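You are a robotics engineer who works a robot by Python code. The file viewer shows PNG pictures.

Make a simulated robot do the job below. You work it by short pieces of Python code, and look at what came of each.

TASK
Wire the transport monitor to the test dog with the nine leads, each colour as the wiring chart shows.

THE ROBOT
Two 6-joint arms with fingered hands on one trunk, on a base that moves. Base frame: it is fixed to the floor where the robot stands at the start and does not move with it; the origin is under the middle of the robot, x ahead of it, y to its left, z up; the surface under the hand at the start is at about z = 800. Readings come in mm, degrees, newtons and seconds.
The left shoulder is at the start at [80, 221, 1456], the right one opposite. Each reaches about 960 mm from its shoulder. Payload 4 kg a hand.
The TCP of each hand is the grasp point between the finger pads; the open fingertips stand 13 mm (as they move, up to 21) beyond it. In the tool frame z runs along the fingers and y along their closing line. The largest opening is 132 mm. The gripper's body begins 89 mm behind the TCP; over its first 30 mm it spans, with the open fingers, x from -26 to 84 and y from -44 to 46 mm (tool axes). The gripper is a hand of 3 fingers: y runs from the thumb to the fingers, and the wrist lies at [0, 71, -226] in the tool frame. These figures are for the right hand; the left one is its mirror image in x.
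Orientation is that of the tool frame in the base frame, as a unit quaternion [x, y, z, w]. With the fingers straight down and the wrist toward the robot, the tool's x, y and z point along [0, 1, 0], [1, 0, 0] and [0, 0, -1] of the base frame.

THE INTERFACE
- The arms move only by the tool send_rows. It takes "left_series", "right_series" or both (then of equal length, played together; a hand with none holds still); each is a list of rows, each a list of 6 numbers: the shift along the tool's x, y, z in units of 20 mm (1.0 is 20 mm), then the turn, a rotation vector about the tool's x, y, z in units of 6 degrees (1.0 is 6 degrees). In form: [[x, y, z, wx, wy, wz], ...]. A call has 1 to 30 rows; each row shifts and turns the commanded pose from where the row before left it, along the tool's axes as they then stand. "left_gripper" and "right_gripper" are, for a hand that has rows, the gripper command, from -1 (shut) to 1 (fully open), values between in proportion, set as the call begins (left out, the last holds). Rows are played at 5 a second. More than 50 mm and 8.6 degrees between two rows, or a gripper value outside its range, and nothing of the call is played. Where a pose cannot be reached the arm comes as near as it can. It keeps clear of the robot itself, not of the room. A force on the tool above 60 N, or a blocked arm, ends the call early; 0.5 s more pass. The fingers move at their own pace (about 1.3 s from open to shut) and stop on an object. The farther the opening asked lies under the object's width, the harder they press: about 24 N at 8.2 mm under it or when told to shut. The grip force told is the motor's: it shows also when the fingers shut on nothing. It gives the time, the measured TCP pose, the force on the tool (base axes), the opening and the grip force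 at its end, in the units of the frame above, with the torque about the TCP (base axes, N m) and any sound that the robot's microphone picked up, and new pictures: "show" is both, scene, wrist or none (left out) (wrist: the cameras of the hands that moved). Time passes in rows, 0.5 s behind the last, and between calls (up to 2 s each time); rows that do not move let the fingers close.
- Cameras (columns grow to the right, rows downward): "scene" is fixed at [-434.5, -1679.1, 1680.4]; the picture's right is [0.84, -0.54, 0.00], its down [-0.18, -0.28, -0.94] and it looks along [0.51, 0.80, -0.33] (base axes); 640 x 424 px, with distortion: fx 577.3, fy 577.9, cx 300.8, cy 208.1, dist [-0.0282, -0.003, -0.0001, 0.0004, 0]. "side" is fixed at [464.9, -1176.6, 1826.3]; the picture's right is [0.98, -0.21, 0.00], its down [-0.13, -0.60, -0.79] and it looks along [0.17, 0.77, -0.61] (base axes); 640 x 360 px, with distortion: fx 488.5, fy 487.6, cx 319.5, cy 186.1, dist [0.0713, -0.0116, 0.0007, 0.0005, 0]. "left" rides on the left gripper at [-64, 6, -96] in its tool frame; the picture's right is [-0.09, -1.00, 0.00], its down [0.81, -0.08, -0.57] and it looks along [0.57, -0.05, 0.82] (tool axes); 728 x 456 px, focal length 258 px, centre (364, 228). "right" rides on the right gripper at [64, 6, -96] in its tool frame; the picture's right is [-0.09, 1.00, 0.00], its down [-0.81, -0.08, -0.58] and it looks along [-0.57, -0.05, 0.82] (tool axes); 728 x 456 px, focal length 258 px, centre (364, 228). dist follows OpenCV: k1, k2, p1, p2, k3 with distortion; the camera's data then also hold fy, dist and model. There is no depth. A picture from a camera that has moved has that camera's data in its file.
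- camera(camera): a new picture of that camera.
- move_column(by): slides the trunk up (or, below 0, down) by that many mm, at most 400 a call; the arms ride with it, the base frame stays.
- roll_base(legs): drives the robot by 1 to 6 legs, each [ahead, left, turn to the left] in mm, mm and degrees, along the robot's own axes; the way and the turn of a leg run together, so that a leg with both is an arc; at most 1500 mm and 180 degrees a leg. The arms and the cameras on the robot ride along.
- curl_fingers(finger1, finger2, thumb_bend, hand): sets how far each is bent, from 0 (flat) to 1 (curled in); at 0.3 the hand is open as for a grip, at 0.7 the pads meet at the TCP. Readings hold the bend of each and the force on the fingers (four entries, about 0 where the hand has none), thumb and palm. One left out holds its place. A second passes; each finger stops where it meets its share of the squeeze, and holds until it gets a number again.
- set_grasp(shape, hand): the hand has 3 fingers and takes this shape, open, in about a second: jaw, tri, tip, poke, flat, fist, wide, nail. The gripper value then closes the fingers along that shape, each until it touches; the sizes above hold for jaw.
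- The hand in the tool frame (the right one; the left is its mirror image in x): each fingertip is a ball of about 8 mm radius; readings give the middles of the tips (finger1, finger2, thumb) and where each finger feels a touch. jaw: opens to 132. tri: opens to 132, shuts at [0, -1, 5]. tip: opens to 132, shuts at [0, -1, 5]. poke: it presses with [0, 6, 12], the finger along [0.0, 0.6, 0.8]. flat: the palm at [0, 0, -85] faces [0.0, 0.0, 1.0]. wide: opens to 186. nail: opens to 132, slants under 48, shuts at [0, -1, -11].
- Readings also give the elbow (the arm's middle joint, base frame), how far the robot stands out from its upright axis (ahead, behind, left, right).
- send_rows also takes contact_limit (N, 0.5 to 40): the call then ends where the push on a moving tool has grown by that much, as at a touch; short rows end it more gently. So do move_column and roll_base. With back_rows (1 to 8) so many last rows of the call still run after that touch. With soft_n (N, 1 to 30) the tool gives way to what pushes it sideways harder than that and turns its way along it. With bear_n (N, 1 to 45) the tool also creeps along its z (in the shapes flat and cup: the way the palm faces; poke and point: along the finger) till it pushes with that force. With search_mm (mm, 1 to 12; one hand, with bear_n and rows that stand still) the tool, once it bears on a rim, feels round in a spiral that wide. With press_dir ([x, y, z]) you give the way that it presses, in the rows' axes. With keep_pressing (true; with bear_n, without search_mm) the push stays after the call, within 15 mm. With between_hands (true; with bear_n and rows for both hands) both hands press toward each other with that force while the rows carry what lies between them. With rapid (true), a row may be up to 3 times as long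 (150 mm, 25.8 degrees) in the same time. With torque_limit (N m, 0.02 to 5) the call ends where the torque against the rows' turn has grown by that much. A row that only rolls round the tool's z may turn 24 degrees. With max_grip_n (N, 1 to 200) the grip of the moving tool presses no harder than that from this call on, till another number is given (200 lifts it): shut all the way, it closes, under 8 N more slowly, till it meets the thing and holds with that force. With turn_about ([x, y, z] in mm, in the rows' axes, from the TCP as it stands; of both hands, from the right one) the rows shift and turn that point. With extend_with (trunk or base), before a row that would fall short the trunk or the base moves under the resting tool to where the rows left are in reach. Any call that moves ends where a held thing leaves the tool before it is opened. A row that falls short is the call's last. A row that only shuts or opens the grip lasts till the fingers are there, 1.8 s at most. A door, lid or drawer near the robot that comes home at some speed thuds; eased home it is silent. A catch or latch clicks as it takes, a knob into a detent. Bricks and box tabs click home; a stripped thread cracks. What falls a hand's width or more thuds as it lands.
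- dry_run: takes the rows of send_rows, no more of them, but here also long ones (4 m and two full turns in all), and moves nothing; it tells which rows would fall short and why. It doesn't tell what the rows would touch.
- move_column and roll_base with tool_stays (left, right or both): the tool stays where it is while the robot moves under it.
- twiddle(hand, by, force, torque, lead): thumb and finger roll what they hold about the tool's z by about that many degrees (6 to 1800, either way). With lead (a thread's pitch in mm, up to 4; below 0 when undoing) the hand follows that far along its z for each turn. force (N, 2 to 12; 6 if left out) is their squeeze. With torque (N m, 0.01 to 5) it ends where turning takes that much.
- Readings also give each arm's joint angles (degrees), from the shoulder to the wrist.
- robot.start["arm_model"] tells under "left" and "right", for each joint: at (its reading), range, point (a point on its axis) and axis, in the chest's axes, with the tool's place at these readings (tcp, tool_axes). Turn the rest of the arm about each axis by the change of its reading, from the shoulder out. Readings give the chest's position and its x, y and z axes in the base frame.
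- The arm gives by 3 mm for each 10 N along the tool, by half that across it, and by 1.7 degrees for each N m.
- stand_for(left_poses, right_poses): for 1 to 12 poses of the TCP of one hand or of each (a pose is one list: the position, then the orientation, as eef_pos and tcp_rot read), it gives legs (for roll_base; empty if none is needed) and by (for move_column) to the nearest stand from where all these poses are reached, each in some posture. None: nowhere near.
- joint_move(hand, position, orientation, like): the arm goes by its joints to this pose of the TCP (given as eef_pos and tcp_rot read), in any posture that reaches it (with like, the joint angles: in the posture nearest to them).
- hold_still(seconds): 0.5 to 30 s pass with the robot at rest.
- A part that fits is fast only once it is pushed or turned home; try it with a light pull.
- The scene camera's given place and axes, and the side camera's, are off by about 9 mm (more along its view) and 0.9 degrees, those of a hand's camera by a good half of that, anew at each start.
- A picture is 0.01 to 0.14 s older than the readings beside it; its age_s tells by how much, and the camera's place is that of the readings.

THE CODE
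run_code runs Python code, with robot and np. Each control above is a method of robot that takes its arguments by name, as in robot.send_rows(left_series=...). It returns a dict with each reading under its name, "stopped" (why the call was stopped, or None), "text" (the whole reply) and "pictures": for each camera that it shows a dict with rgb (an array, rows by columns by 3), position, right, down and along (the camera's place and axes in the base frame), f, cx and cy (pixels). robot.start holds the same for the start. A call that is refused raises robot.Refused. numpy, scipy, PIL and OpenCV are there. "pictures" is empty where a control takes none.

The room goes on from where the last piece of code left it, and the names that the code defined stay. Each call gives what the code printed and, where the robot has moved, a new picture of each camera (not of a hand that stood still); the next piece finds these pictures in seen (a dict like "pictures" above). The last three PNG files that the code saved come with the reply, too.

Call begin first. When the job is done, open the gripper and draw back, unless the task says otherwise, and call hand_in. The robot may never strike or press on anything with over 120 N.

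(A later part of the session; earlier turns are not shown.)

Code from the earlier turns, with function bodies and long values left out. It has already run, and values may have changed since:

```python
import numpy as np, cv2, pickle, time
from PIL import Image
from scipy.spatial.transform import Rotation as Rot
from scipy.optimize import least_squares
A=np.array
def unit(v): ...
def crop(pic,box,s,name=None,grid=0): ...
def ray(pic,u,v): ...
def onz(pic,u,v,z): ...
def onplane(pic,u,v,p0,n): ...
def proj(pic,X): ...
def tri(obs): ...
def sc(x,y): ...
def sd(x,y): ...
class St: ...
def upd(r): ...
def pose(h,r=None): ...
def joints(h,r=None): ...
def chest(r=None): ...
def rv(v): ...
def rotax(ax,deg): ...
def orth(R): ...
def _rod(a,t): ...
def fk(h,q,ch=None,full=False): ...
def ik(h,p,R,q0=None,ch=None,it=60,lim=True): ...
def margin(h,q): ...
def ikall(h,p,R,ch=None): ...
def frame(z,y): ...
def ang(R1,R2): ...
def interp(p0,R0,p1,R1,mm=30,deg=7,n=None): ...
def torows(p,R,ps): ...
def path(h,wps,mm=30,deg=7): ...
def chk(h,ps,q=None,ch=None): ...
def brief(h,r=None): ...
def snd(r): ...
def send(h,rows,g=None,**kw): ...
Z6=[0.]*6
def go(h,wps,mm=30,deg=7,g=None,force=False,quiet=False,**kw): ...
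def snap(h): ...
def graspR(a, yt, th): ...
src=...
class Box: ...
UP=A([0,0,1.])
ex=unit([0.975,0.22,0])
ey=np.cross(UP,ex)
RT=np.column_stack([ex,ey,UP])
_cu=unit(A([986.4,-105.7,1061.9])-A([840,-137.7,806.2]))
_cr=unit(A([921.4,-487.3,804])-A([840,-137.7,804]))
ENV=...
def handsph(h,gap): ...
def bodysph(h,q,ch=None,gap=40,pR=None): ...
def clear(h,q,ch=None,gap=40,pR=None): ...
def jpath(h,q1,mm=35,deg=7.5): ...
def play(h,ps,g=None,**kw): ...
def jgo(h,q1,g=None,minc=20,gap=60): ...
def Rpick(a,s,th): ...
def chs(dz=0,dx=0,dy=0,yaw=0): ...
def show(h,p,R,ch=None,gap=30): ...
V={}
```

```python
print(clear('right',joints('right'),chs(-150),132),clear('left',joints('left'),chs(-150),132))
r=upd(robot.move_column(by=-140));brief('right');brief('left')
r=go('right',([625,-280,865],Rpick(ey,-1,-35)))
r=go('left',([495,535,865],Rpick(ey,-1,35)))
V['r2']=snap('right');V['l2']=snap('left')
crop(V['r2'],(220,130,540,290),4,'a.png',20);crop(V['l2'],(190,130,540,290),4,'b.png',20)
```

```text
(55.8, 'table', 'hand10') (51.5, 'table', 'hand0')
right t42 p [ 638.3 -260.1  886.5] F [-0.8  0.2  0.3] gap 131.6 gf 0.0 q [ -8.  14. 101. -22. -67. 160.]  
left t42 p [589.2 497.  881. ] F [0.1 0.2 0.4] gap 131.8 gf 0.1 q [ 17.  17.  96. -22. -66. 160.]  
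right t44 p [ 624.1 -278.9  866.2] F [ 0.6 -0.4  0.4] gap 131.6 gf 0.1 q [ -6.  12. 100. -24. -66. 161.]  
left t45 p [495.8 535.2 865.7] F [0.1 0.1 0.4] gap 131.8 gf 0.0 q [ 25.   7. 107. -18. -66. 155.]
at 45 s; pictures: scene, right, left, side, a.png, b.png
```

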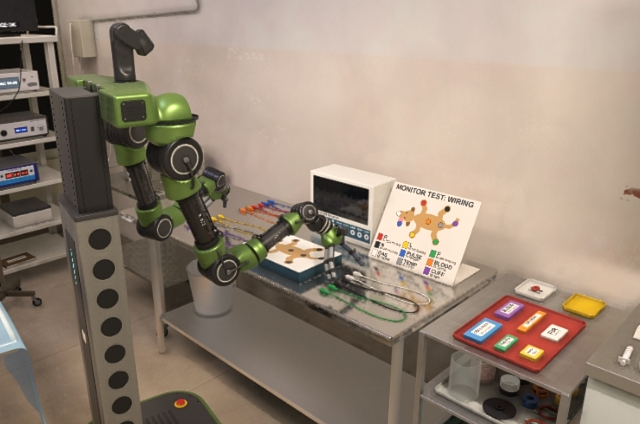

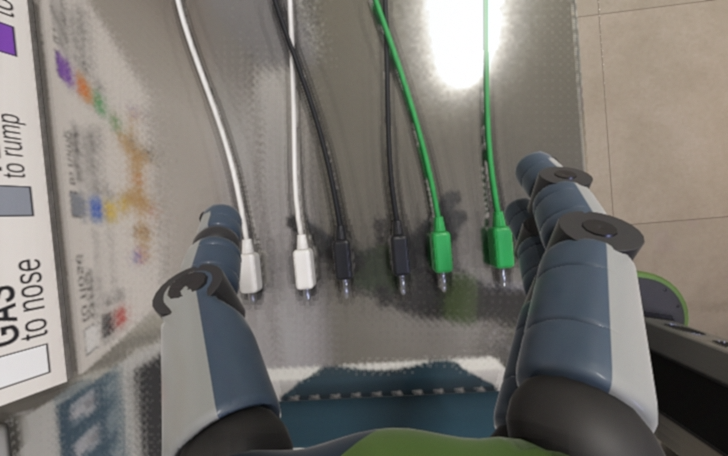

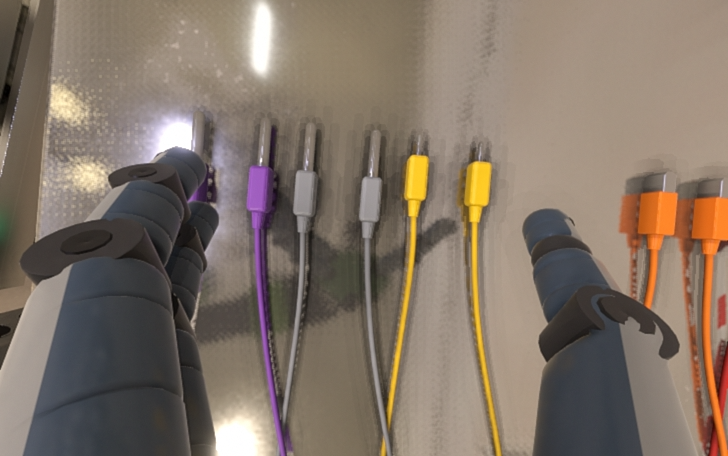

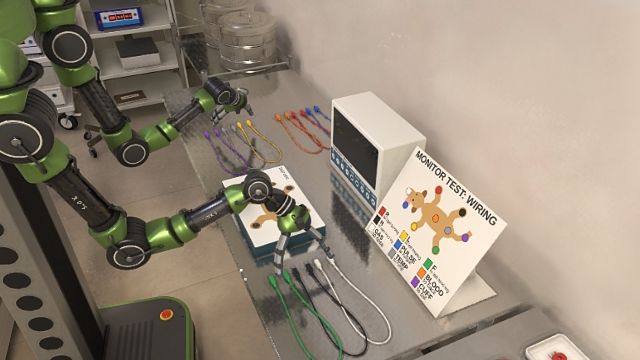

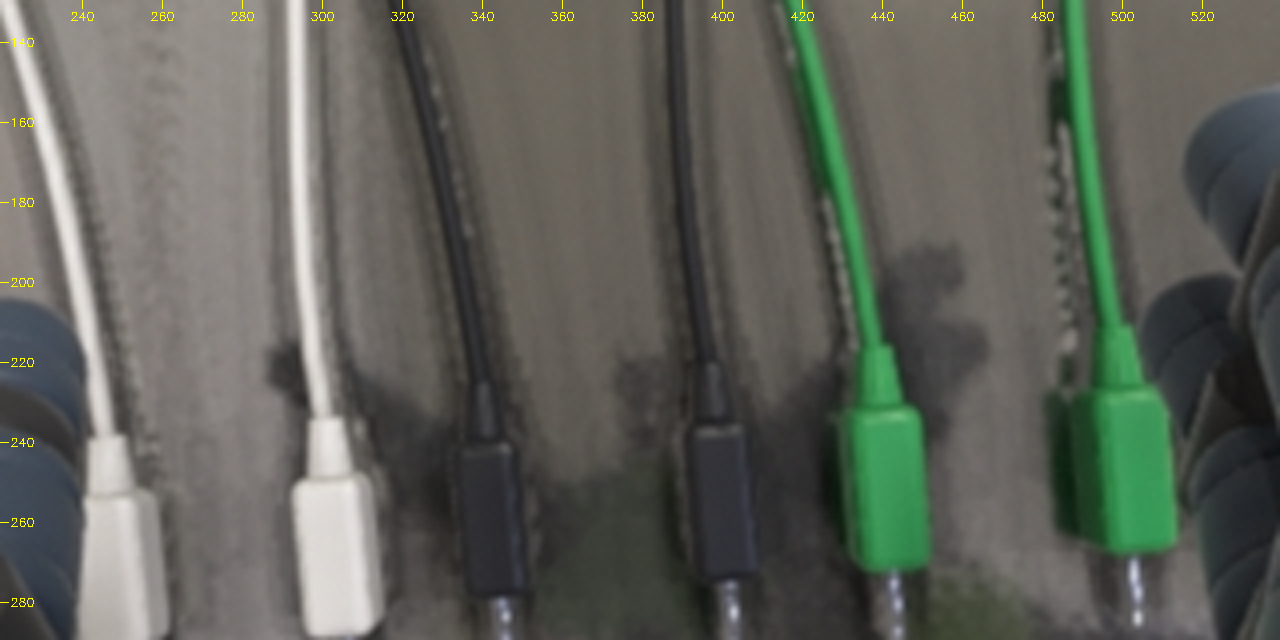

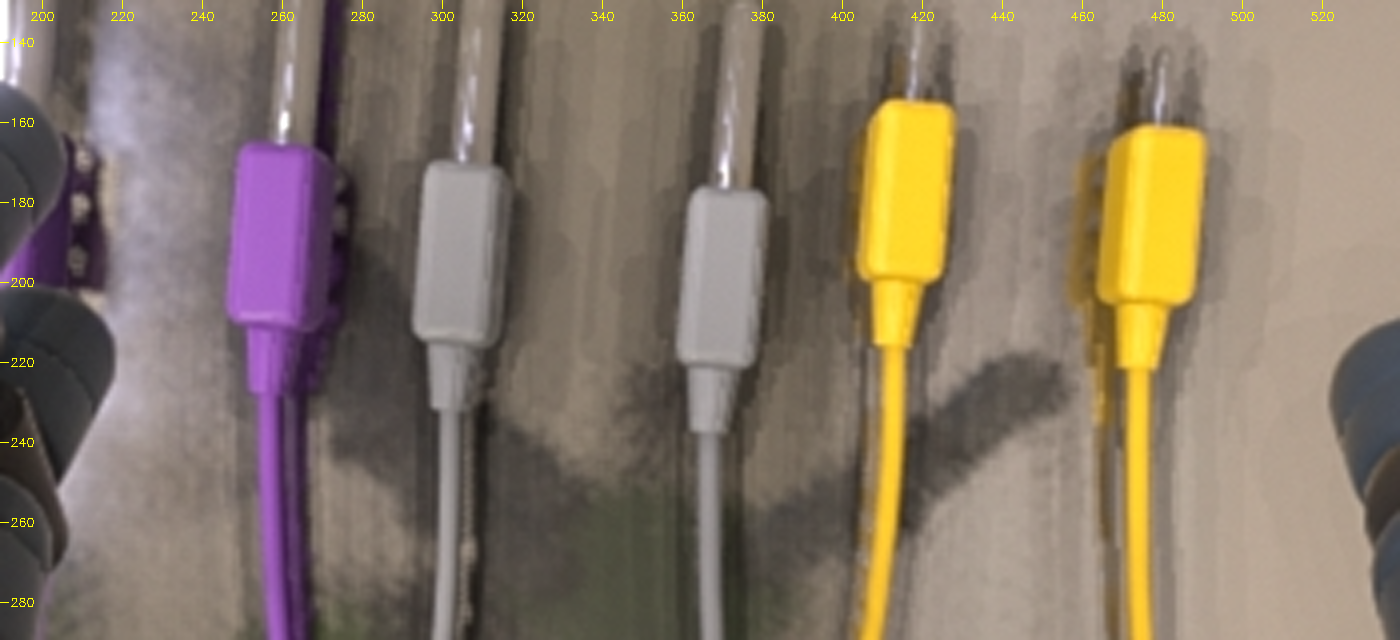

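```python
r=go('left',[([560,560,900],Rpick(ey,-1,35)),([745,600,870],Rpick(ey,-1,30))])
V['l3']=snap('left')
r=go('right',[([625,-280,960],Rpick(ey,-1,-35)),([572,10,945],Rpick(ey,-1,-35))])
V['r3']=snap('right')
crop(V['l3'],(200,110,560,290),3.5,'a.png',20)
```

```text
Traceback (most recent call last):
  File "code11", line 2, in <module>
    r=go('left',[([560,560,900],Rpick(ey,-1,35)),([745,600,870],Rpick(ey,-1,30))])
RuntimeError: path not reachable e=9.8 jump=23 q=[ 22.09  59.39  21.12 -26.84 -37.32 172.  ]
at 45 s; pictures: none, as the robot has not moved
```

```python
def Rz(d): return rotax(UP,d)
r=go('left',[([560,560,900],Rz(-10)@Rpick(ey,-1,35)),([740,598,875],Rz(-15)@Rpick(ey,-1,35))])
V['l3']=snap('left')
r=go('right',[([625,-280,960],Rpick(ey,-1,-35)),([572,10,945],Rpick(ey,-1,-35))])
V['r3']=snap('right')
crop(V['l3'],(200,110,560,290),3.5,'a.png',20)
```

```text
left t48 p [739.1 599.5 871.9] F [ 0.3 -0.5 -0.5] gap 131.8 gf 0.1 q [ 23.  44.  50. -10. -44. 146.]  
Traceback (most recent call last):
  File "code12", line 5, in <module>
    r=go('right',[([625,-280,960],Rpick(ey,-1,-35)),([572,10,945],Rpick(ey,-1,-35))])
RuntimeError: path not reachable e=45.7 jump=4 q=[-40.75  27.15  91.05 -43.61 -88.8  172.  ]
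at 48 s; pictures: scene, left, side
```

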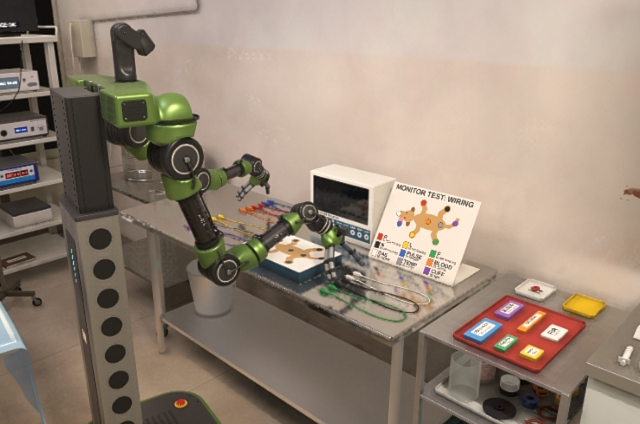

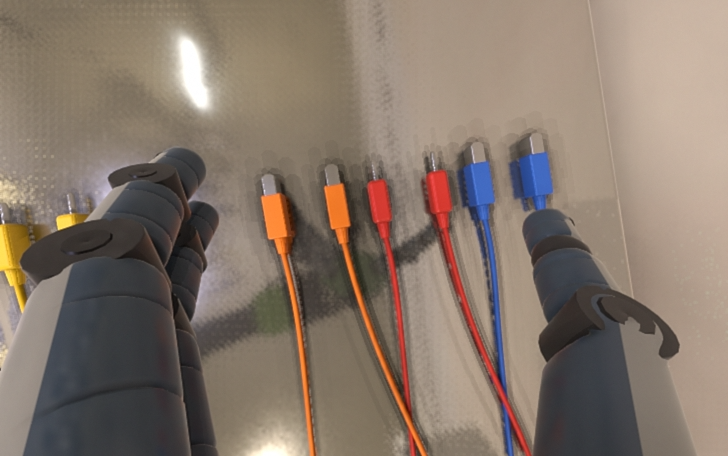

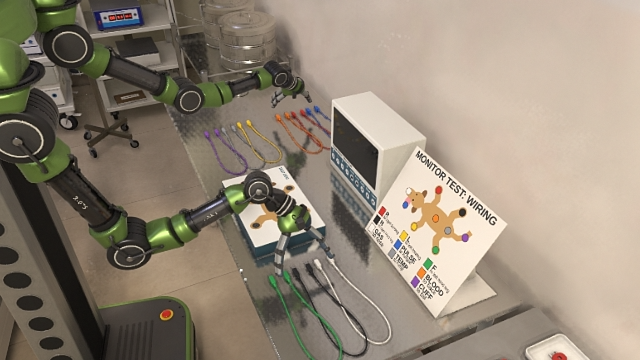

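```python
V['l3']=snap('left')
r=go('right',[([625,-280,960],Rz(10)@Rpick(ey,-1,-35)),([572,10,945],Rz(40)@Rpick(ey,-1,-35))])
V['r3']=snap('right')
crop(V['l3'],(240,120,570,270),4,'a.png',20)
crop(V['r3'],(180,40,560,420),2.5,'b.png',20)
```

```text
right t51 p [571.7   8.2 945.2] F [-0.2  0.4  0. ] gap 131.6 gf 0.0 q [-36.  14. 112. -14. -76. 147.]
at 51 s; pictures: scene, right, side, a.png, b.png
```

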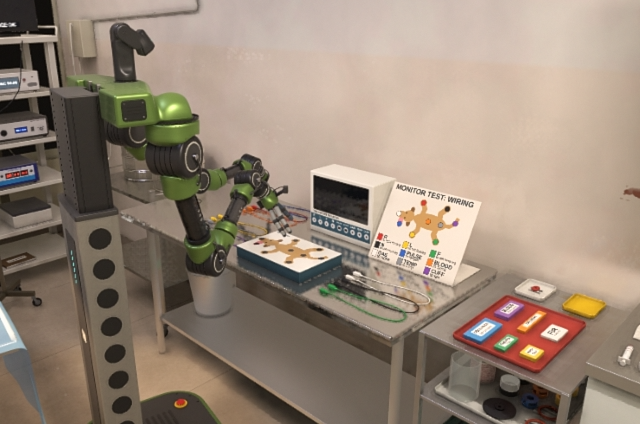

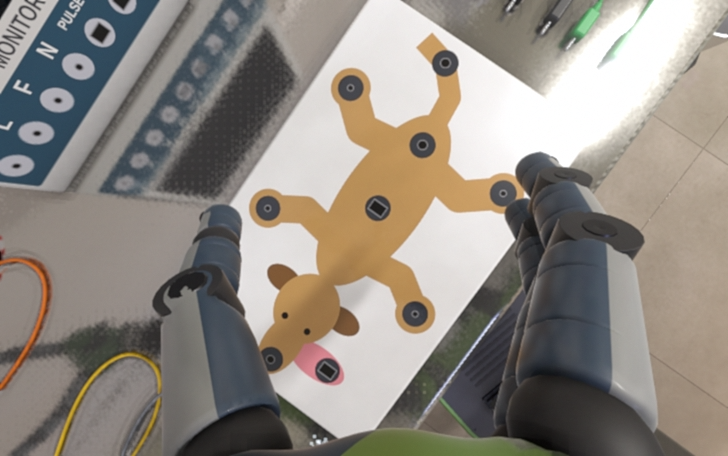

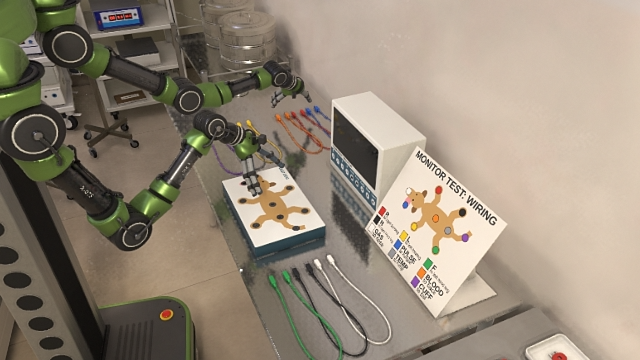

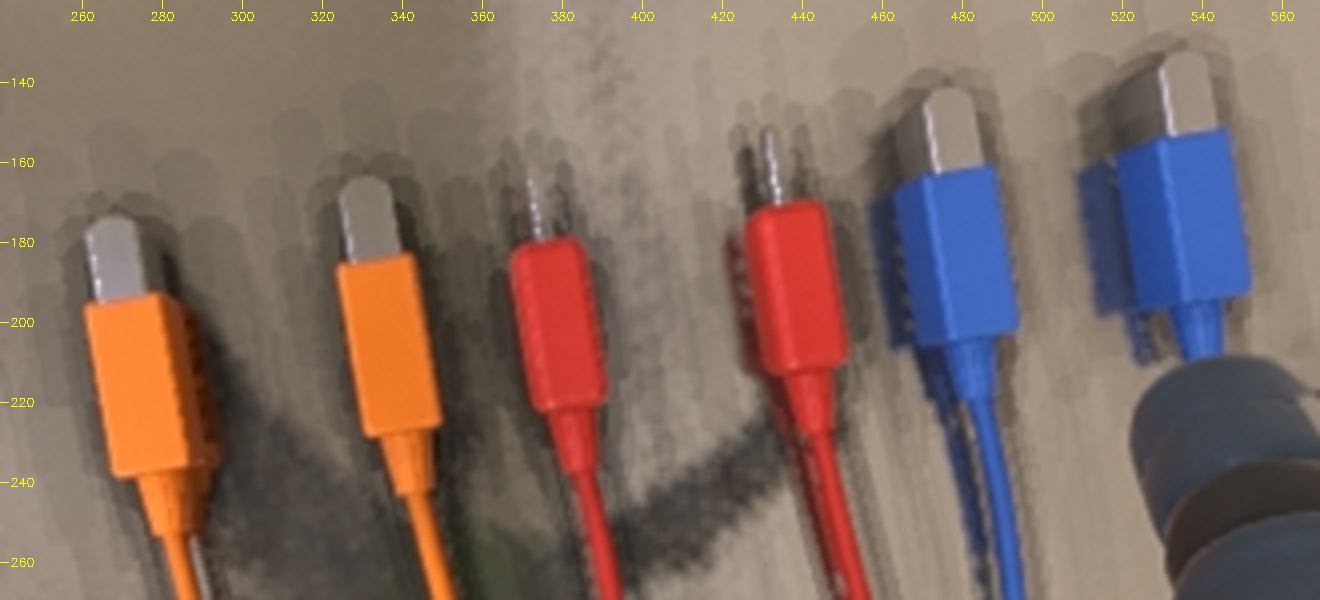

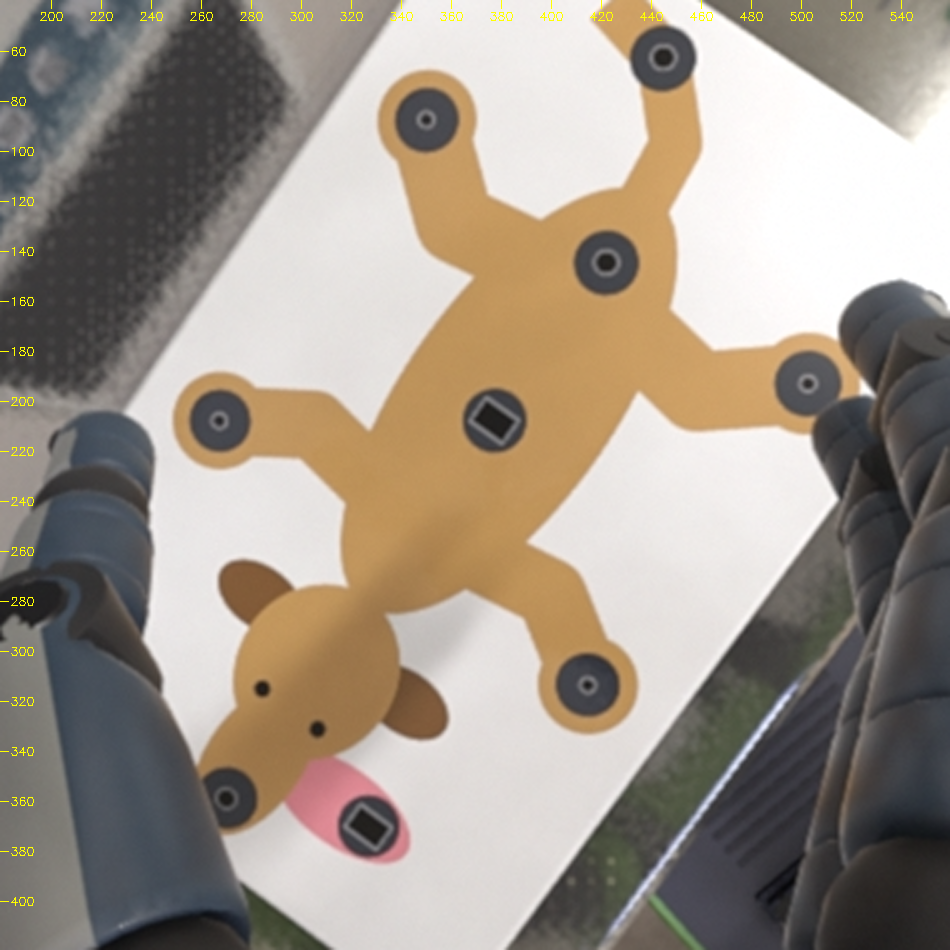

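```python
src = r'''
CAMN={'right':(A([64,6,-96.]),orth(A([[-0.093,0.9957,0.0006],[-0.8129,-0.0756,-0.5774],[-0.575,-0.0541,0.8164]]).T)),
      'left':(A([-64,6,-96.]),orth(A([[-0.0916,-0.9958,-0.0016],[0.8151,-0.0742,-0.5745],[0.572,-0.0539,0.8186]]).T))}
def lookpose(h,T,dirv,dist,roll):
    al=unit(dirv);ref=A([0,0,-1.]) if abs(al[2])<0.9 else A([-1.,0,0])
    dn=unit(ref-al*(ref@al));dn=rotax(al,roll)@dn;Rc=np.column_stack([np.cross(dn,al),dn,al])
    t,Rm=CAMN[h];R=Rc@Rm.T
    return A(T,float)-al*dist-R@t,R
def look(h,T,dirv,dist,rolls=range(0,360,15),pref=None,gap=132,minc=25,move=True):
    q0=joints(h);c=[]
    for ro in rolls:
        p,R=lookpose(h,T,dirv,dist,ro);q,e=ik(h,p,R,q0,it=30)
        if e<1 and margin(h,q)>6 and abs(q[4])>12 and q[4]*q0[4]>0 and q[2]>15 and clear(h,q,gap=gap)[0]>minc:
            c.append((np.abs(q-q0).sum() if pref is None else abs(q[5]-pref),ro,q))
    c.sort(key=lambda x:x[0])
    for _,ro,q in c:
        ps,qs=jpath(h,q,deg=7)
        if min(clear(h,x,gap=gap) for x in qs)[0]>minc-5:
            if not move:return q
            play(h,ps);upd(robot.hold_still(seconds=0.5));return snap(h)
    print('no look pose');return None
def dirv(az,el): # looking direction: azimuth from ex toward ey, el below horizon
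    a,e=np.radians(az),np.radians(el);return (ex*np.cos(a)+ey*np.sin(a))*np.cos(e)-UP*np.sin(e)
'''
open('h4.py','w').write(src); exec(src)
c=V['r3']
DOG0={n:onz(c,u,v,841) for n,(u,v) in dict(R=(267,208),N=(350,87),CUFF=(444.5,62.5),TEMP=(422,144),BLOOD=(377,207),F=(502.5,192.5),L=(414,313),PULSE=(326.5,369.5),GAS=(270,358.5)).items()}
for n in DOG0:print(n,DOG0[n],RT.T@(DOG0[n]-[572,0,841]))
CR=[V['r3']]
T=A([572,0,841.])
for az,el,d,pref,off in[(0,90,260,100,(0,0)),(0,90,200,60,(0,-40)),(0,60,220,60,(0,40)),(60,55,220,100,(0,0)),(90,60,200,150,(0,-20)),(0,50,200,140,(0,-40)),(-50,60,230,140,(0,0)),(0,88,180,120,(0,50))]:
    c=look('right',T+ex*off[0]+ey*off[1],dirv(az,el),d,pref=pref)
    if c:CR.append(c)
Image.fromarray(np.vstack([np.hstack([cv2.resize(c['rgb'],None,fx=.5,fy=.5,interpolation=cv2.INTER_AREA) for c in (CR+CR)[i:i+3]]) for i in(0,3,6)])).save('a.png')
```

```text
R [640.63  67.13 841.  ] [81.72 50.38  0.  ]
N [669.53 -54.01 841.  ] [ 83.25 -74.16   0.  ]
CUFF [ 631.07 -124.97  841.  ] [  30.12 -134.91    0.  ]
TEMP [592.92 -66.71 841.  ] [  5.72 -69.68   0.  ]
BLOOD [578.47  -3.99 841.  ] [ 5.44 -5.31  0.  ]
F [518.93 -88.8  841.  ] [-71.31 -74.94   0.  ]
L [491.42  31.62 841.  ] [-71.65  48.58   0.  ]
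PULSE [503.29 119.74 841.  ] [-40.67 131.93   0.  ]
GAS [541.89 151.12 841.  ] [  3.89 154.05   0.  ]
right t53 p [579.9   0.7 983.4] F [-0.4  1.1  1.9] gap 131.6 gf 0.1 q [-22.  14. 120.  27. -91. 105.]  
right t55 p [586.9 -36.6 923.8] F [ 0.4  0.3 -0.1] gap 131.6 gf 0.2 q [  -8.   14.  109.   50. -104.   71.]  
right t57 p [518.   29.1 929.1] F [0.1 0.2 0.2] gap 131.6 gf 0.0 q [-22. -10. 123.  43. -67.  52.]  
right t60 p [560.1 -56.6 925. ] F [0.6 0.  0.2] gap 131.6 gf 0.1 q [ -7.  -8. 121.  56. -53.  97.]  
right t62 p [591.8 -62.9 911.6] F [ 0.2  0.2 -0.5] gap 131.6 gf 0.0 q [-14.  10. 114.  17. -72. 150.]  
no look pose
right t65 p [533.1  34.3 939.5] F [-0.5 -0.5  0.1] gap 131.6 gf 0.0 q [-49.   2. 113. -33. -61. 131.]  
right t67 p [566.4  48.  902.3] F [-0.4  0.5  0.2] gap 131.6 gf 0.1 q [-34.   9. 111.   7. -70. 121.]
at 67 s; pictures: scene, right, side, a.png
```

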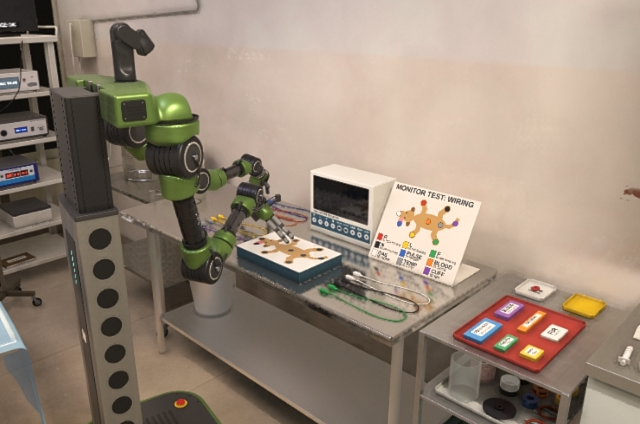

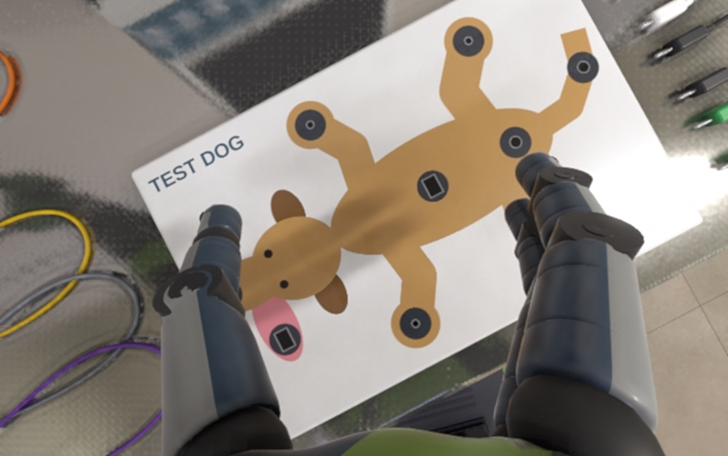

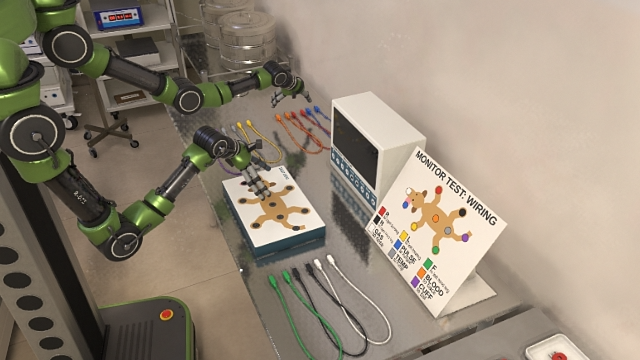

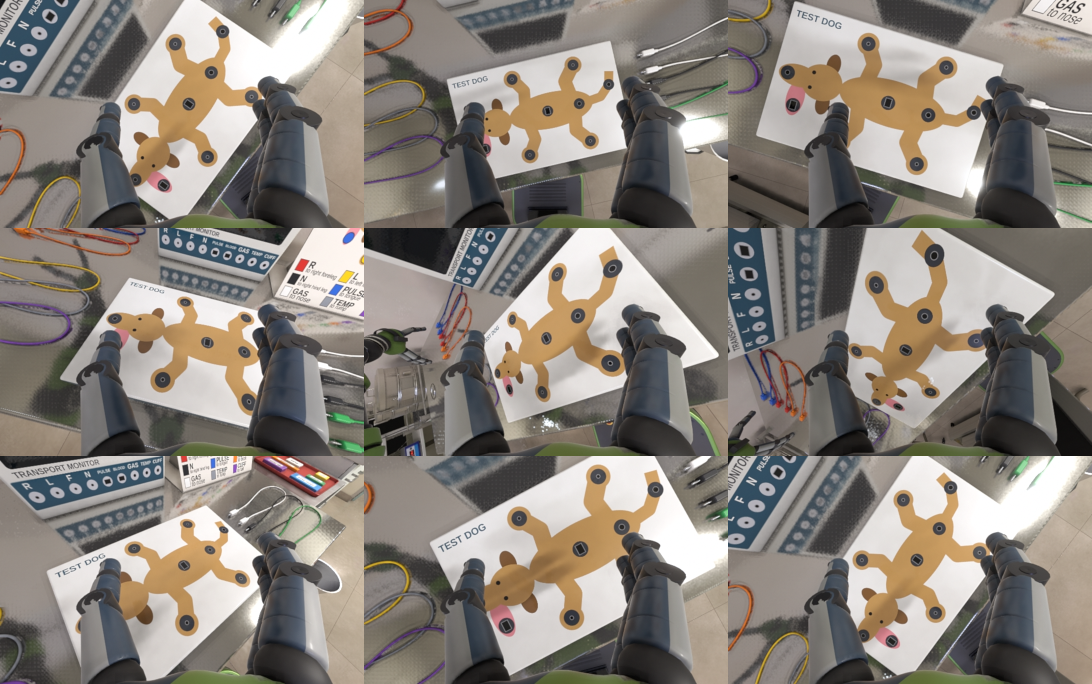

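```python
TM=A([853,67,845.])
CM=[]
for az,el,d,pref,off in[(0,35,220,60,0),(0,40,170,70,70),(0,40,170,70,-70),(25,45,180,90,0),(-25,45,190,90,0)]:
    c=look('right',TM+ey*off,dirv(az,el),d,pref=pref,minc=20)
    if c:CM.append(c)
c=look('right',A([950,-290,920.]),dirv(0,25),290,pref=60);V['chart']=c
crop(CM[0],(130,130,600,310),3,'a.png',20)
```

```text
right t71 p [773.8  50.9 905.8] F [-0.1  0.4 -0.2] gap 131.6 gf 0.0 q [-14.  23.  64.  77. -46.  -6.]  
no look pose
no look pose
no look pose
right t72 p [805.4  79.8 896.1] F [-0.5 -1.  -0.7] gap 131.6 gf 0.1 q [-23.  29.  62.  36. -35.  36.]  
right t76 p [ 801.5 -326.6  993.1] F [ 0.5 -0.1 -0.4] gap 131.6 gf 0.1 q [ 14.  19.  73. 122. -42.   4.]
at 76 s; pictures: scene, right, side, a.png
```

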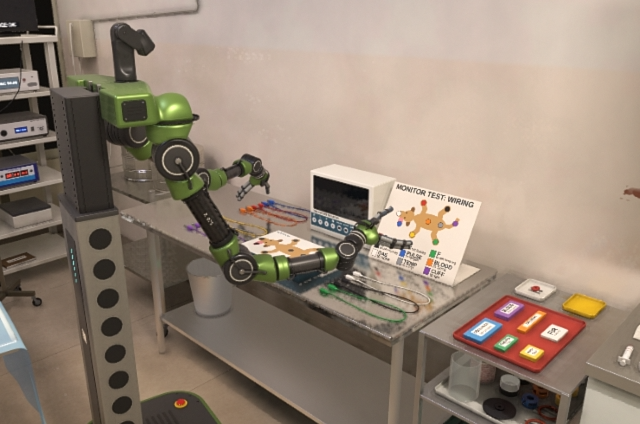

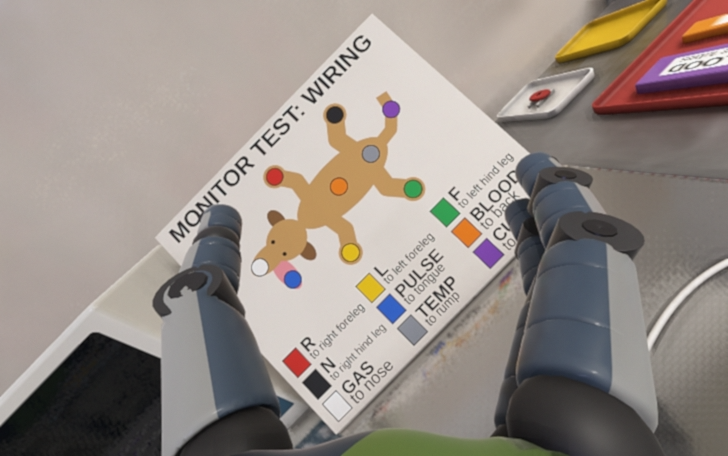

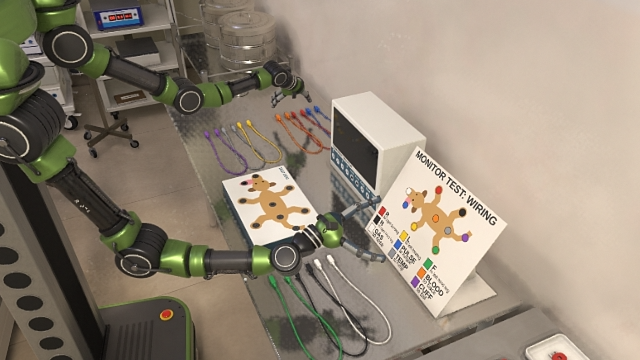

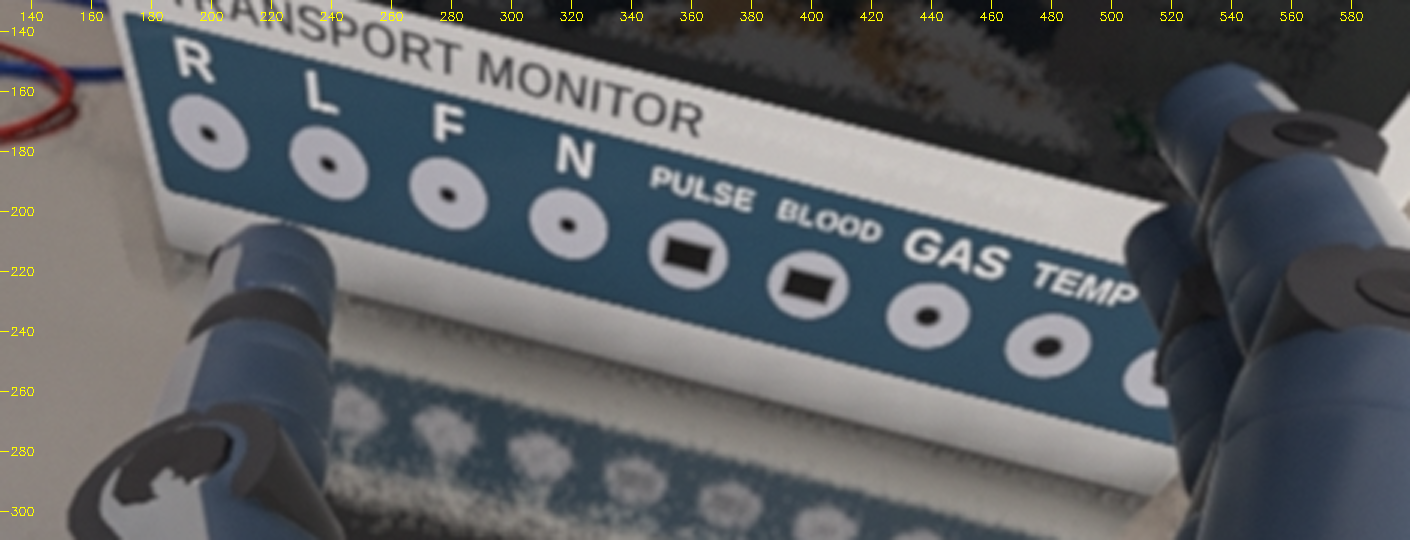

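```python
src = r'''
def patch(pic,C,e1,e2,half=20,res=0.2,half2=None):
    n=int(half/res);m=int((half2 or half)/res)
    gx,gy=np.meshgrid(np.arange(-n,n+1)*res,np.arange(-m,m+1)*res)
    X=A(C)+gx[...,None]*e1+gy[...,None]*e2
    uv=proj(pic,X).astype(np.float32)
    return cv2.remap(np.ascontiguousarray(pic['rgb']),uv[...,0],uv[...,1],cv2.INTER_CUBIC,borderMode=cv2.BORDER_CONSTANT)
def disc(pic,C,kind,r0=11.,srch=8,minf=0.7):
    e1,e2=(-ey,-ex) if kind=='dog' else (-ey,-UP)
    if (A(C)-pic['position'])@pic['along']<20:return None
    res=0.25;im=patch(pic,C,e1,e2,srch+16,res).astype(np.float32)
    g=im[...,0]*(-1 if kind=='dog' else 1);n=g.shape[0]//2
    k=int(14/res);yy,xx=np.mgrid[-k:k+1,-k:k+1];rr=np.hypot(xx,yy)*res
    a=((rr>r0-2.2)&(rr<r0-0.5));b=((rr>r0+0.5)&(rr<r0+2.2))
    K=(a/a.sum()-b/b.sum()).astype(np.float32)
    s=cv2.filter2D(g,-1,K);m=int(srch/res);sub=s[n-m:n+m+1,n-m:n+m+1]
    iy,ix=np.unravel_index(sub.argmax(),sub.shape);c=A([ix-m,iy-m])*res
    if sub.max()<12:return None
    th=np.linspace(0,2*np.pi,72,endpoint=False);rs=np.arange(r0-2.4,r0+2.4,0.1)
    for it in range(2):
        mx=((c[0]+np.outer(np.cos(th),rs))/res+n).astype(np.float32);my=((c[1]+np.outer(np.sin(th),rs))/res+n).astype(np.float32)
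        pr=cv2.remap(g,mx,my,cv2.INTER_LINEAR);d=-np.gradient(cv2.GaussianBlur(pr,(7,1),0),axis=1)
        w=np.maximum(d-0.5*d.max(1,keepdims=True),0);re=(w*rs).sum(1)/(w.sum(1)+1e-9);ok=(pr[:,:6].mean(1)-pr[:,-6:].mean(1))>25
        if ok.mean()<minf:return None
        P=c+np.c_[np.cos(th),np.sin(th)]*re[:,None];P=P[ok]
        o=least_squares(lambda x:np.linalg.norm(P-x[:2],axis=1)-x[2],[*c,r0],loss='cauchy',f_scale=0.2)
        c=o.x[:2]
    inl=(np.abs(o.fun)<0.45).sum()/72
    if inl<minf or abs(o.x[2]-r0)>1.2:return None
    X=A(C)+c[0]*e1+c[1]*e2
    return dict(X=X,uv=proj(pic,X),r=o.x[2],inl=inl)
NAMES=['R','L','F','N','PULSE','BLOOD','GAS','TEMP','CUFF']
'''
open('h5.py','w').write(src); exec(src)
MON0={}
for n,(u,v) in zip(NAMES,[(199,174),(239,184),(279,194),(319,204.5),(359,214.5),(399,225),(438.5,235),(478.5,245),(518,255)]):
    MON0[n]=onplane(CM[0],u,v,TM,ex)
OBS=[]
PICS=CR+CM
for i,c in enumerate(PICS):
    s=''
    for kind,D0 in(('dog',DOG0),('mon',MON0)):
        for n in NAMES:
            d=disc(c,D0[n],kind,minf=0.85)
            if d:OBS.append((i,kind,n,d['uv']));s+=' %s%s:%.1f'%(kind[0],n,d['r'])
    print(i,s)
keys=sorted({(k,n) for _,k,n,_ in OBS})
def mk(c,p,R):
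    d=dict(c);d['position']=p;d['right'],d['down'],d['along']=R.T;return d
def camR(c):return orth(A([c['right'],c['down'],c['along']]).T)
def BA(mode,sp=0.7,sr=0.15):
    N=len(PICS)
    def cams(x):
        out=[]
        for i,c in enumerate(PICS):
            if mode=='pic':p,R=c['position'],camR(c)
            else:t,Rm=CAMN[c['h']];p,R=c['tp']+c['tR']@t,c['tR']@Rm
            p=p+R@x[:3];R=R@rv(np.radians(x[3:6]));e=x[7+6*i:13+6*i]
            d=mk(c,p+e[:3],rv(np.radians(e[3:]))@R);d['f']=c['f']+x[6];out.append(d)
        return out
    def f(x):
        cs=cams(x);X=x[7+6*N:].reshape(-1,3);r=[]
        for i,k,n,uv in OBS:r.append((proj(cs[i],X[keys.index((k,n))])-uv)/0.15)
        e=x[7:7+6*N].reshape(-1,6)/A([sp]*3+[sr]*3)
        return np.r_[np.ravel(r),e.ravel(),x[:3]/5,x[3:6]/0.6,x[6]/2]
    x0=np.r_[np.zeros(7+6*N),np.ravel([(DOG0 if k=='dog' else MON0)[n] for k,n in keys])]
    o=least_squares(f,x0,loss='soft_l1',f_scale=2)
    print(mode,'mount',o.x[:7],'px rms',np.sqrt(np.mean(o.fun[:2*len(OBS)]**2))*0.15,'pose err sd',o.x[7:7+6*N].reshape(-1,6).std(0))
    return o,cams(o.x),dict(zip(keys,o.x[7+6*N:].reshape(-1,3)))
o1,cs1,X1=BA('pic');o2,cs2,X2=BA('tcp')
for k in keys:print(k,X1[k],RT.T@(X1[k]-[572,0,800]),X2[k]-X1[k])
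```

```text
0  dR:10.7 dL:10.6 dN:10.8 dPULSE:10.6 dBLOOD:10.7 dTEMP:10.7 dCUFF:10.8 mL:11.2 mF:11.2 mN:11.2 mPULSE:11.2
1  dR:10.6 dL:10.5 dF:10.6 dN:10.7 dBLOOD:10.6 dTEMP:10.6 dCUFF:10.7
2  dR:10.8 dF:10.6 dN:10.8 dPULSE:10.7 dBLOOD:10.7 dGAS:10.7 dTEMP:10.7 dCUFF:10.7
3  dR:10.7 dL:10.8 dN:10.8 dBLOOD:10.9 dGAS:10.8 dTEMP:10.8 mR:11.1 mL:11.1 mF:11.1 mN:11.1 mPULSE:11.1 mBLOOD:11.1 mGAS:11.1 mTEMP:11.0 mCUFF:11.1
4  dR:10.4 dL:10.3 dF:10.5 dN:10.7 dPULSE:10.3 dBLOOD:10.5 dGAS:10.5 dTEMP:10.6 dCUFF:10.8 mR:11.2 mL:11.2 mF:11.2 mN:11.1 mPULSE:11.1
5  dR:10.2 dL:10.1 dN:10.5 dPULSE:10.1 dBLOOD:10.3 dGAS:10.4 dTEMP:10.4 dCUFF:10.6
6  dR:10.8 dL:10.8 dF:10.9 dN:10.8 dBLOOD:10.9 dTEMP:10.9 dCUFF:10.9 mR:11.2 mL:11.2 mF:11.2 mN:11.2 mPULSE:11.2 mBLOOD:11.2 mGAS:11.2 mTEMP:11.2 mCUFF:11.2
7  dR:10.7 dL:10.6 dN:10.9 dPULSE:10.6 dBLOOD:10.7 dTEMP:10.8 dCUFF:10.9
8  mR:10.8 mL:10.8 mF:10.8 mN:10.8 mPULSE:10.8 mBLOOD:10.8 mGAS:10.7 mTEMP:10.7
9  mR:10.7 mL:10.7 mF:10.7 mN:10.6 mPULSE:10.6 mBLOOD:10.6 mGAS:10.6 mTEMP:10.6
pic mount [-4.9   2.3  -4.91 -0.71 -0.05  0.5   0.13] px rms 0.025603757592629946 pose err sd [0.43 0.36 0.54 0.05 0.04 0.05]
tcp mount [-3.06  3.35 -5.21 -0.44  0.04  0.51 -0.07] px rms 0.028879419002721243 pose err sd [0.48 0.66 0.46 0.08 0.04 0.09]
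('dog', 'BLOOD') [576.6    2.36 842.45] [ 5.01  1.29 42.45] [-0.02 -1.98  2.1 ]
('dog', 'CUFF') [ 628.61 -119.99  842.37] [  28.81 -129.51   42.37] [-0.16 -2.02  2.18]
('dog', 'F') [515.7  -82.97 842.33] [-73.19 -68.54  42.33] [-0.12 -1.88  2.05]
('dog', 'GAS') [541.32 160.08 842.86] [  5.31 162.91  42.86] [ 0.17 -1.88  1.88]
('dog', 'L') [488.48  39.1  842.41] [-72.87  56.53  42.41] [ 0.02 -1.88  1.93]
('dog', 'N') [667.91 -48.89 842.45] [ 82.79 -68.8   42.45] [-0.09 -2.07  2.27]
('dog', 'PULSE') [501.27 129.01 842.49] [-40.6  141.42  42.49] [ 0.1  -1.84  1.82]
('dog', 'R') [640.64  73.09 842.48] [83.05 56.19 42.48] [ 0.08 -2.05  2.15]
('dog', 'TEMP') [590.74 -60.96 842.38] [  4.86 -63.59  42.38] [-0.1  -1.97  2.15]
('mon', 'BLOOD') [858.5   44.96 847.59] [289.37 -19.2   47.59] [ 0.37 -2.27  2.44]
('mon', 'CUFF') [881.94 -57.41 847.29] [ 289.7  -124.22   47.29] [ 0.24 -2.38  2.55]
('mon', 'F') [835.64 147.34 847.63] [289.6   85.7   47.63] [ 0.34 -2.17  2.4 ]
('mon', 'GAS') [866.07  10.89 847.61] [289.25 -54.11  47.61] [ 0.35 -2.32  2.47]
('mon', 'L') [828.03 181.22 847.66] [289.64 120.42  47.66] [ 0.33 -2.16  2.4 ]
('mon', 'N') [843.19 113.08 847.67] [289.43  50.61  47.67] [ 0.34 -2.19  2.41]
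('mon', 'PULSE') [850.8   79.02 847.65] [289.36  15.71  47.65] [ 0.32 -2.23  2.44]
('mon', 'R') [820.4  215.43 847.66] [289.72 155.47  47.66] [ 0.32 -2.17  2.39]
('mon', 'TEMP') [873.74 -23.2  847.58] [289.23 -89.05  47.58] [ 0.31 -2.35  2.51]
at 76 s; pictures: none, as the robot has not moved
```

```python
for i,c in enumerate(PICS+[V['r0'],V['r1'],V['r2'],V['chart']]):
    t,Rm=CAMN['right']
    dp=c['position']-(c['tp']+c['tR']@t);dr=np.degrees(Rot.from_matrix(camR(c)@(c['tR']@Rm).T).as_rotvec())
    e1=o1.x[7+6*i:13+6*i] if i<len(PICS) else '';e2=o2.x[7+6*i:13+6*i] if i<len(PICS) else ''
    print(i,'world',dp,dr,'tool',c['tR'].T@dp,c['tR'].T@dr,e1,e2)
for k in range(4):
    r=upd(robot.hold_still(seconds=0.5));c=snap('right');print(r['right_eef_pos'],r['right_tcp_rot'],c['position'],c['along'])
print(r['text'])
```

```text
0 world [-0.2   2.23 -1.66] [-0.3  -0.06  0.08] tool [-2.18 -1.66  0.5 ] [-0.11  0.23 -0.18] [-0.53 -0.24 -0.69 -0.1   0.02 -0.09] [ 0.8   0.74 -0.73 -0.15 -0.02 -0.05]
1 world [-1.49 -0.59 -2.31] [-0.09 -0.18  0.06] tool [-2.59  0.36  1.04] [-0.06  0.17 -0.1 ] [ 0.05  0.19  0.53  0.05 -0.05  0.03] [-0.49 -0.3  -0.2  -0.01  0.03  0.02]
2 world [ 0.14  0.66 -1.4 ] [ 0.1  -0.2   0.18] tool [-0.39 -0.53  1.41] [ 0.07  0.23 -0.15] [ 0.21 -0.79 -0.7   0.01  0.07 -0.04] [-0.05  0.04 -0.51  0.02  0.06  0.08]
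3 world [ 1.    0.11 -2.05] [-0.01 -0.12 -0.02] tool [-1.46 -0.07  1.75] [-0.07  0.1  -0.04] [-0.42  0.15  0.54 -0.02 -0.01 -0.02] [ 0.48  0.63  0.2  -0.11  0.05 -0.09]
4 world [-0.7  -0.86 -2.33] [-0.01 -0.18 -0.05] tool [-1.3   2.07  0.84] [ 0.06  0.18 -0.03] [ 0.23 -0.11 -0.25 -0.05  0.05  0.03] [ 0.49 -1.31  0.19  0.03 -0.05  0.07]
5 world [-1.44  1.16 -2.95] [-0.16 -0.03 -0.17] tool [-2.3   0.88  2.46] [-0.11  0.16  0.12] [ 0.01  0.04  0.87  0.   -0.03  0.13] [ 0.14  0.14 -0.16  0.03 -0.04 -0.07]
6 world [-3.41 -0.45 -1.22] [-0.11 -0.15  0.12] tool [-2.7   1.4  -2.01] [ 0.05  0.2  -0.08] [ 1.09  0.64 -0.44  0.02  0.01 -0.01] [-0.8  -0.37  0.09  0.06 -0.01  0.06]
7 world [-1.6   1.3  -0.19] [-0.34 -0.27  0.17] tool [-1.54 -0.98 -0.96] [-0.13  0.33 -0.29] [-0.18  0.05 -0.42  0.07  0.02 -0.01] [-0.48  0.86  1.02 -0.1  -0.07  0.11]
8 world [-0.11  0.48 -2.59] [ 0.13 -0.09 -0.02] tool [-2.32 -1.23  0.11] [-0.06  0.12  0.09] [-0.2  -0.23  0.2   0.   -0.01  0.03] [-0.22  0.18 -0.1   0.06  0.04  0.01]
9 world [-0.19 -1.01 -1.76] [ 0.05 -0.01 -0.11] tool [-2.04  0.08  0.11] [-0.09 -0.03  0.08] [-0.09  0.26  0.4   0.05 -0.03 -0.  ] [ 0.13 -0.82  0.28  0.1  -0.   -0.19]
10 world [ 0.39  2.06 -0.88] [ 0.13 -0.18 -0.02] tool [2.07 0.4  0.88] [-0.18  0.13  0.02]  
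11 world [ 0.67  0.51 -1.66] [-0.06  0.1  -0.16] tool [-1.22 -0.72  1.21] [-0.18  0.04  0.07]  
12 world [-1.2   0.22 -3.05] [-0.06  0.02 -0.02] tool [-2.13  1.13  2.23] [-0.04  0.05 -0.01]  
13 world [-2.01  1.74 -1.24] [-0.19 -0.11 -0.14] tool [-1.73 -0.4  -2.34] [-0.03  0.2  -0.17]  
[801.7, -326.2, 993.1] [0.644, -0.273, 0.7, -0.143] [ 696.5 -346.1 1039.2] [ 0.88  0.2  -0.42]
[801.7, -326.2, 993.2] [0.644, -0.273, 0.7, -0.143] [ 696.5 -346.1 1039.2] [ 0.88  0.2  -0.42]
[801.7, -326.2, 993.2] [0.644, -0.273, 0.7, -0.143] [ 696.5 -346.1 1039.2] [ 0.88  0.2  -0.42]
[801.7, -326.2, 993.2] [0.644, -0.273, 0.7, -0.143] [ 696.5 -346.1 1039.2] [ 0.88  0.2  -0.42]
clock: 78.3
left_eef_pos: [738.9, 599.3, 872.1]
left_tcp_rot: [-0.663, 0.686, 0.21, 0.215]
left_wrist_force: [-0.8, 0.4, -0.1]
left_mean force: [-0.28, -0.07, 0.02]
left_ft_torque: [-0.01, -0.01, 0.02]
left_finger_gap: 131.8
left_grasp_force: 0.0
left_shape: jaw
left_bend: [0.3, 0.3, 0.3]
left_finger forces: [0.0, 0.0, 0.0, 0.0, 0.0, 0.0]
left_fingertips: [[-12.1, 73.4, 4.7], [11.4, 73.3, 5.2], [0.0, -74.7, 3.8]]
left_joint angles: [23.4, 44.0, 0.0, 50.2, -10.2, -43.8, 145.7]
left_elbow: [341.3, 336.4, 1073.4]
right_eef_pos: [801.7, -326.2, 993.2]
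right_tcp_rot: [0.644, -0.273, 0.7, -0.143]
right_wrist_force: [0.0, 0.8, -0.7]
right_mean force: [0.05, 0.2, 0.19]
right_ft_torque: [0.0, 0.0, 0.0]
right_finger_gap: 131.6
right_grasp_force: 0.0
right_shape: jaw
right_bend: [0.3, 0.3, 0.29]
right_finger forces: [0.0, 0.1, 0.0, 0.1, 0.1, 0.1]
right_fingertips: [[12.3, 73.2, 5.2], [-11.6, 73.2, 5.9], [0.8, -74.8, 3.8]]
right_joint angles: [13.7, 18.9, 0.0, 73.4, 122.2, -41.4, 3.2]
right_elbow: [232.5, -257.6, 973.3]
trunk travel left (down, up): [-568.0, 272.0]
robot x, y, heading: [-2.7, -3.7, 0.1]
stands out: [829.0, 290.0, 625.0, 406.0]
chest position: [4.0, 0.7, 1317.0]
chest axes: [[1.0, 0.0, -0.0033], [0.0, 1.0, -0.0005], [0.0033, 0.0005, 1.0]]
at 78 s; pictures: scene, side
```

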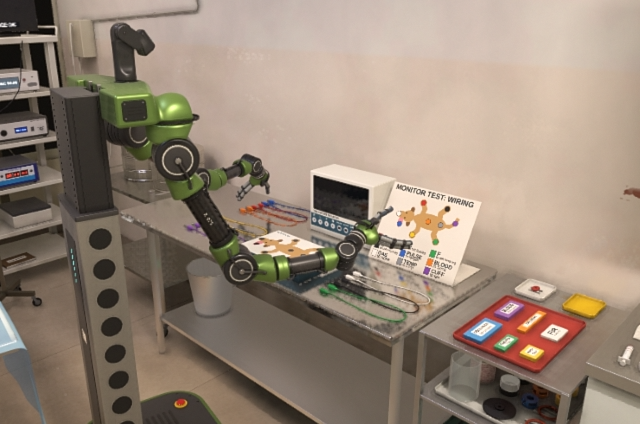

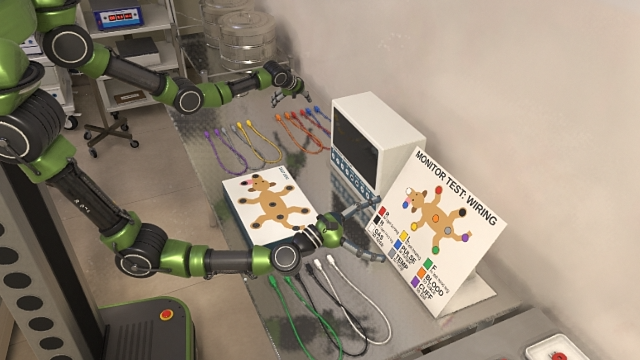

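```python
src = r'''
def mk(c,p,R):
    d=dict(c);d['position']=p;d['right'],d['down'],d['along']=R.T;return d
def camR(c):return orth(A([c['right'],c['down'],c['along']]).T)
def cal(c):
    h=c['h'];x=MOUNTP[h];R=camR(c);p=c['position']+R@x[:3];R=R@rv(np.radians(x[3:6]))
    d=mk(c,p,R);return d
def toolcam(c):
    t,Rm=MOUNT[c['h']];return mk(c,t,Rm)
def tcp_of(c):
    t,Rm=MOUNT[c['h']];R=camR(c)@Rm.T;return c['position']-R@t,R
def save():
    pickle.dump({k:globals()[k] for k in('MOUNT','MOUNTP','DOG','MON') if k in globals()},open('cal.pk','wb'))
'''
open('h6.py','w').write(src); exec(src)
MOUNTP={'right':o1.x[:6].copy()}
t,Rm=CAMN['right'];MOUNT={'right':(t+Rm@o2.x[:3],Rm@rv(np.radians(o2.x[3:6])))}
DOG={n:X1[('dog',n)] for n in NAMES};MON={n:X1[('mon',n)] for n in NAMES}
print(MOUNT['right'][0],t+Rm@o1.x[:3])
r=go('right',([700,-330,1000],None))
r=send('right',[Z6]*8,-0.8);print(r['right_fingertips'],r['right_finger_gap'])
c=snap('right');tc=toolcam(c);V['f13']=c
im=crop(c,(220,130,540,400),4,grid=20)
for tip in r['right_fingertips']:
    uv=proj(tc,tip);d=np.linalg.norm(A(tip)-tc['position']);q=(uv-[220,130]+.5)*4
    cv2.circle(im,(int(q[0]),int(q[1])),int(8*258.5/d*4),(255,0,0),1);cv2.circle(im,(int(q[0]),int(q[1])),2,(255,0,0),-1)
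Image.fromarray(im).save('a.png')
```

```text
[  64.56    2.98 -102.19] [  65.41    1.22 -101.34]
right t80 p [ 699.9 -330.3  999.8] F [-0.6  0.4  0.2] gap 131.6 gf 0.1 q [ 18.   4.  95. 115. -42.  14.]  
[[11.5, 14.0, 4.3], [-12.3, 14.4, 5.6], [-0.3, -15.8, 4.3]] 13.8
at 84 s; pictures: scene, right, side, a.png
```

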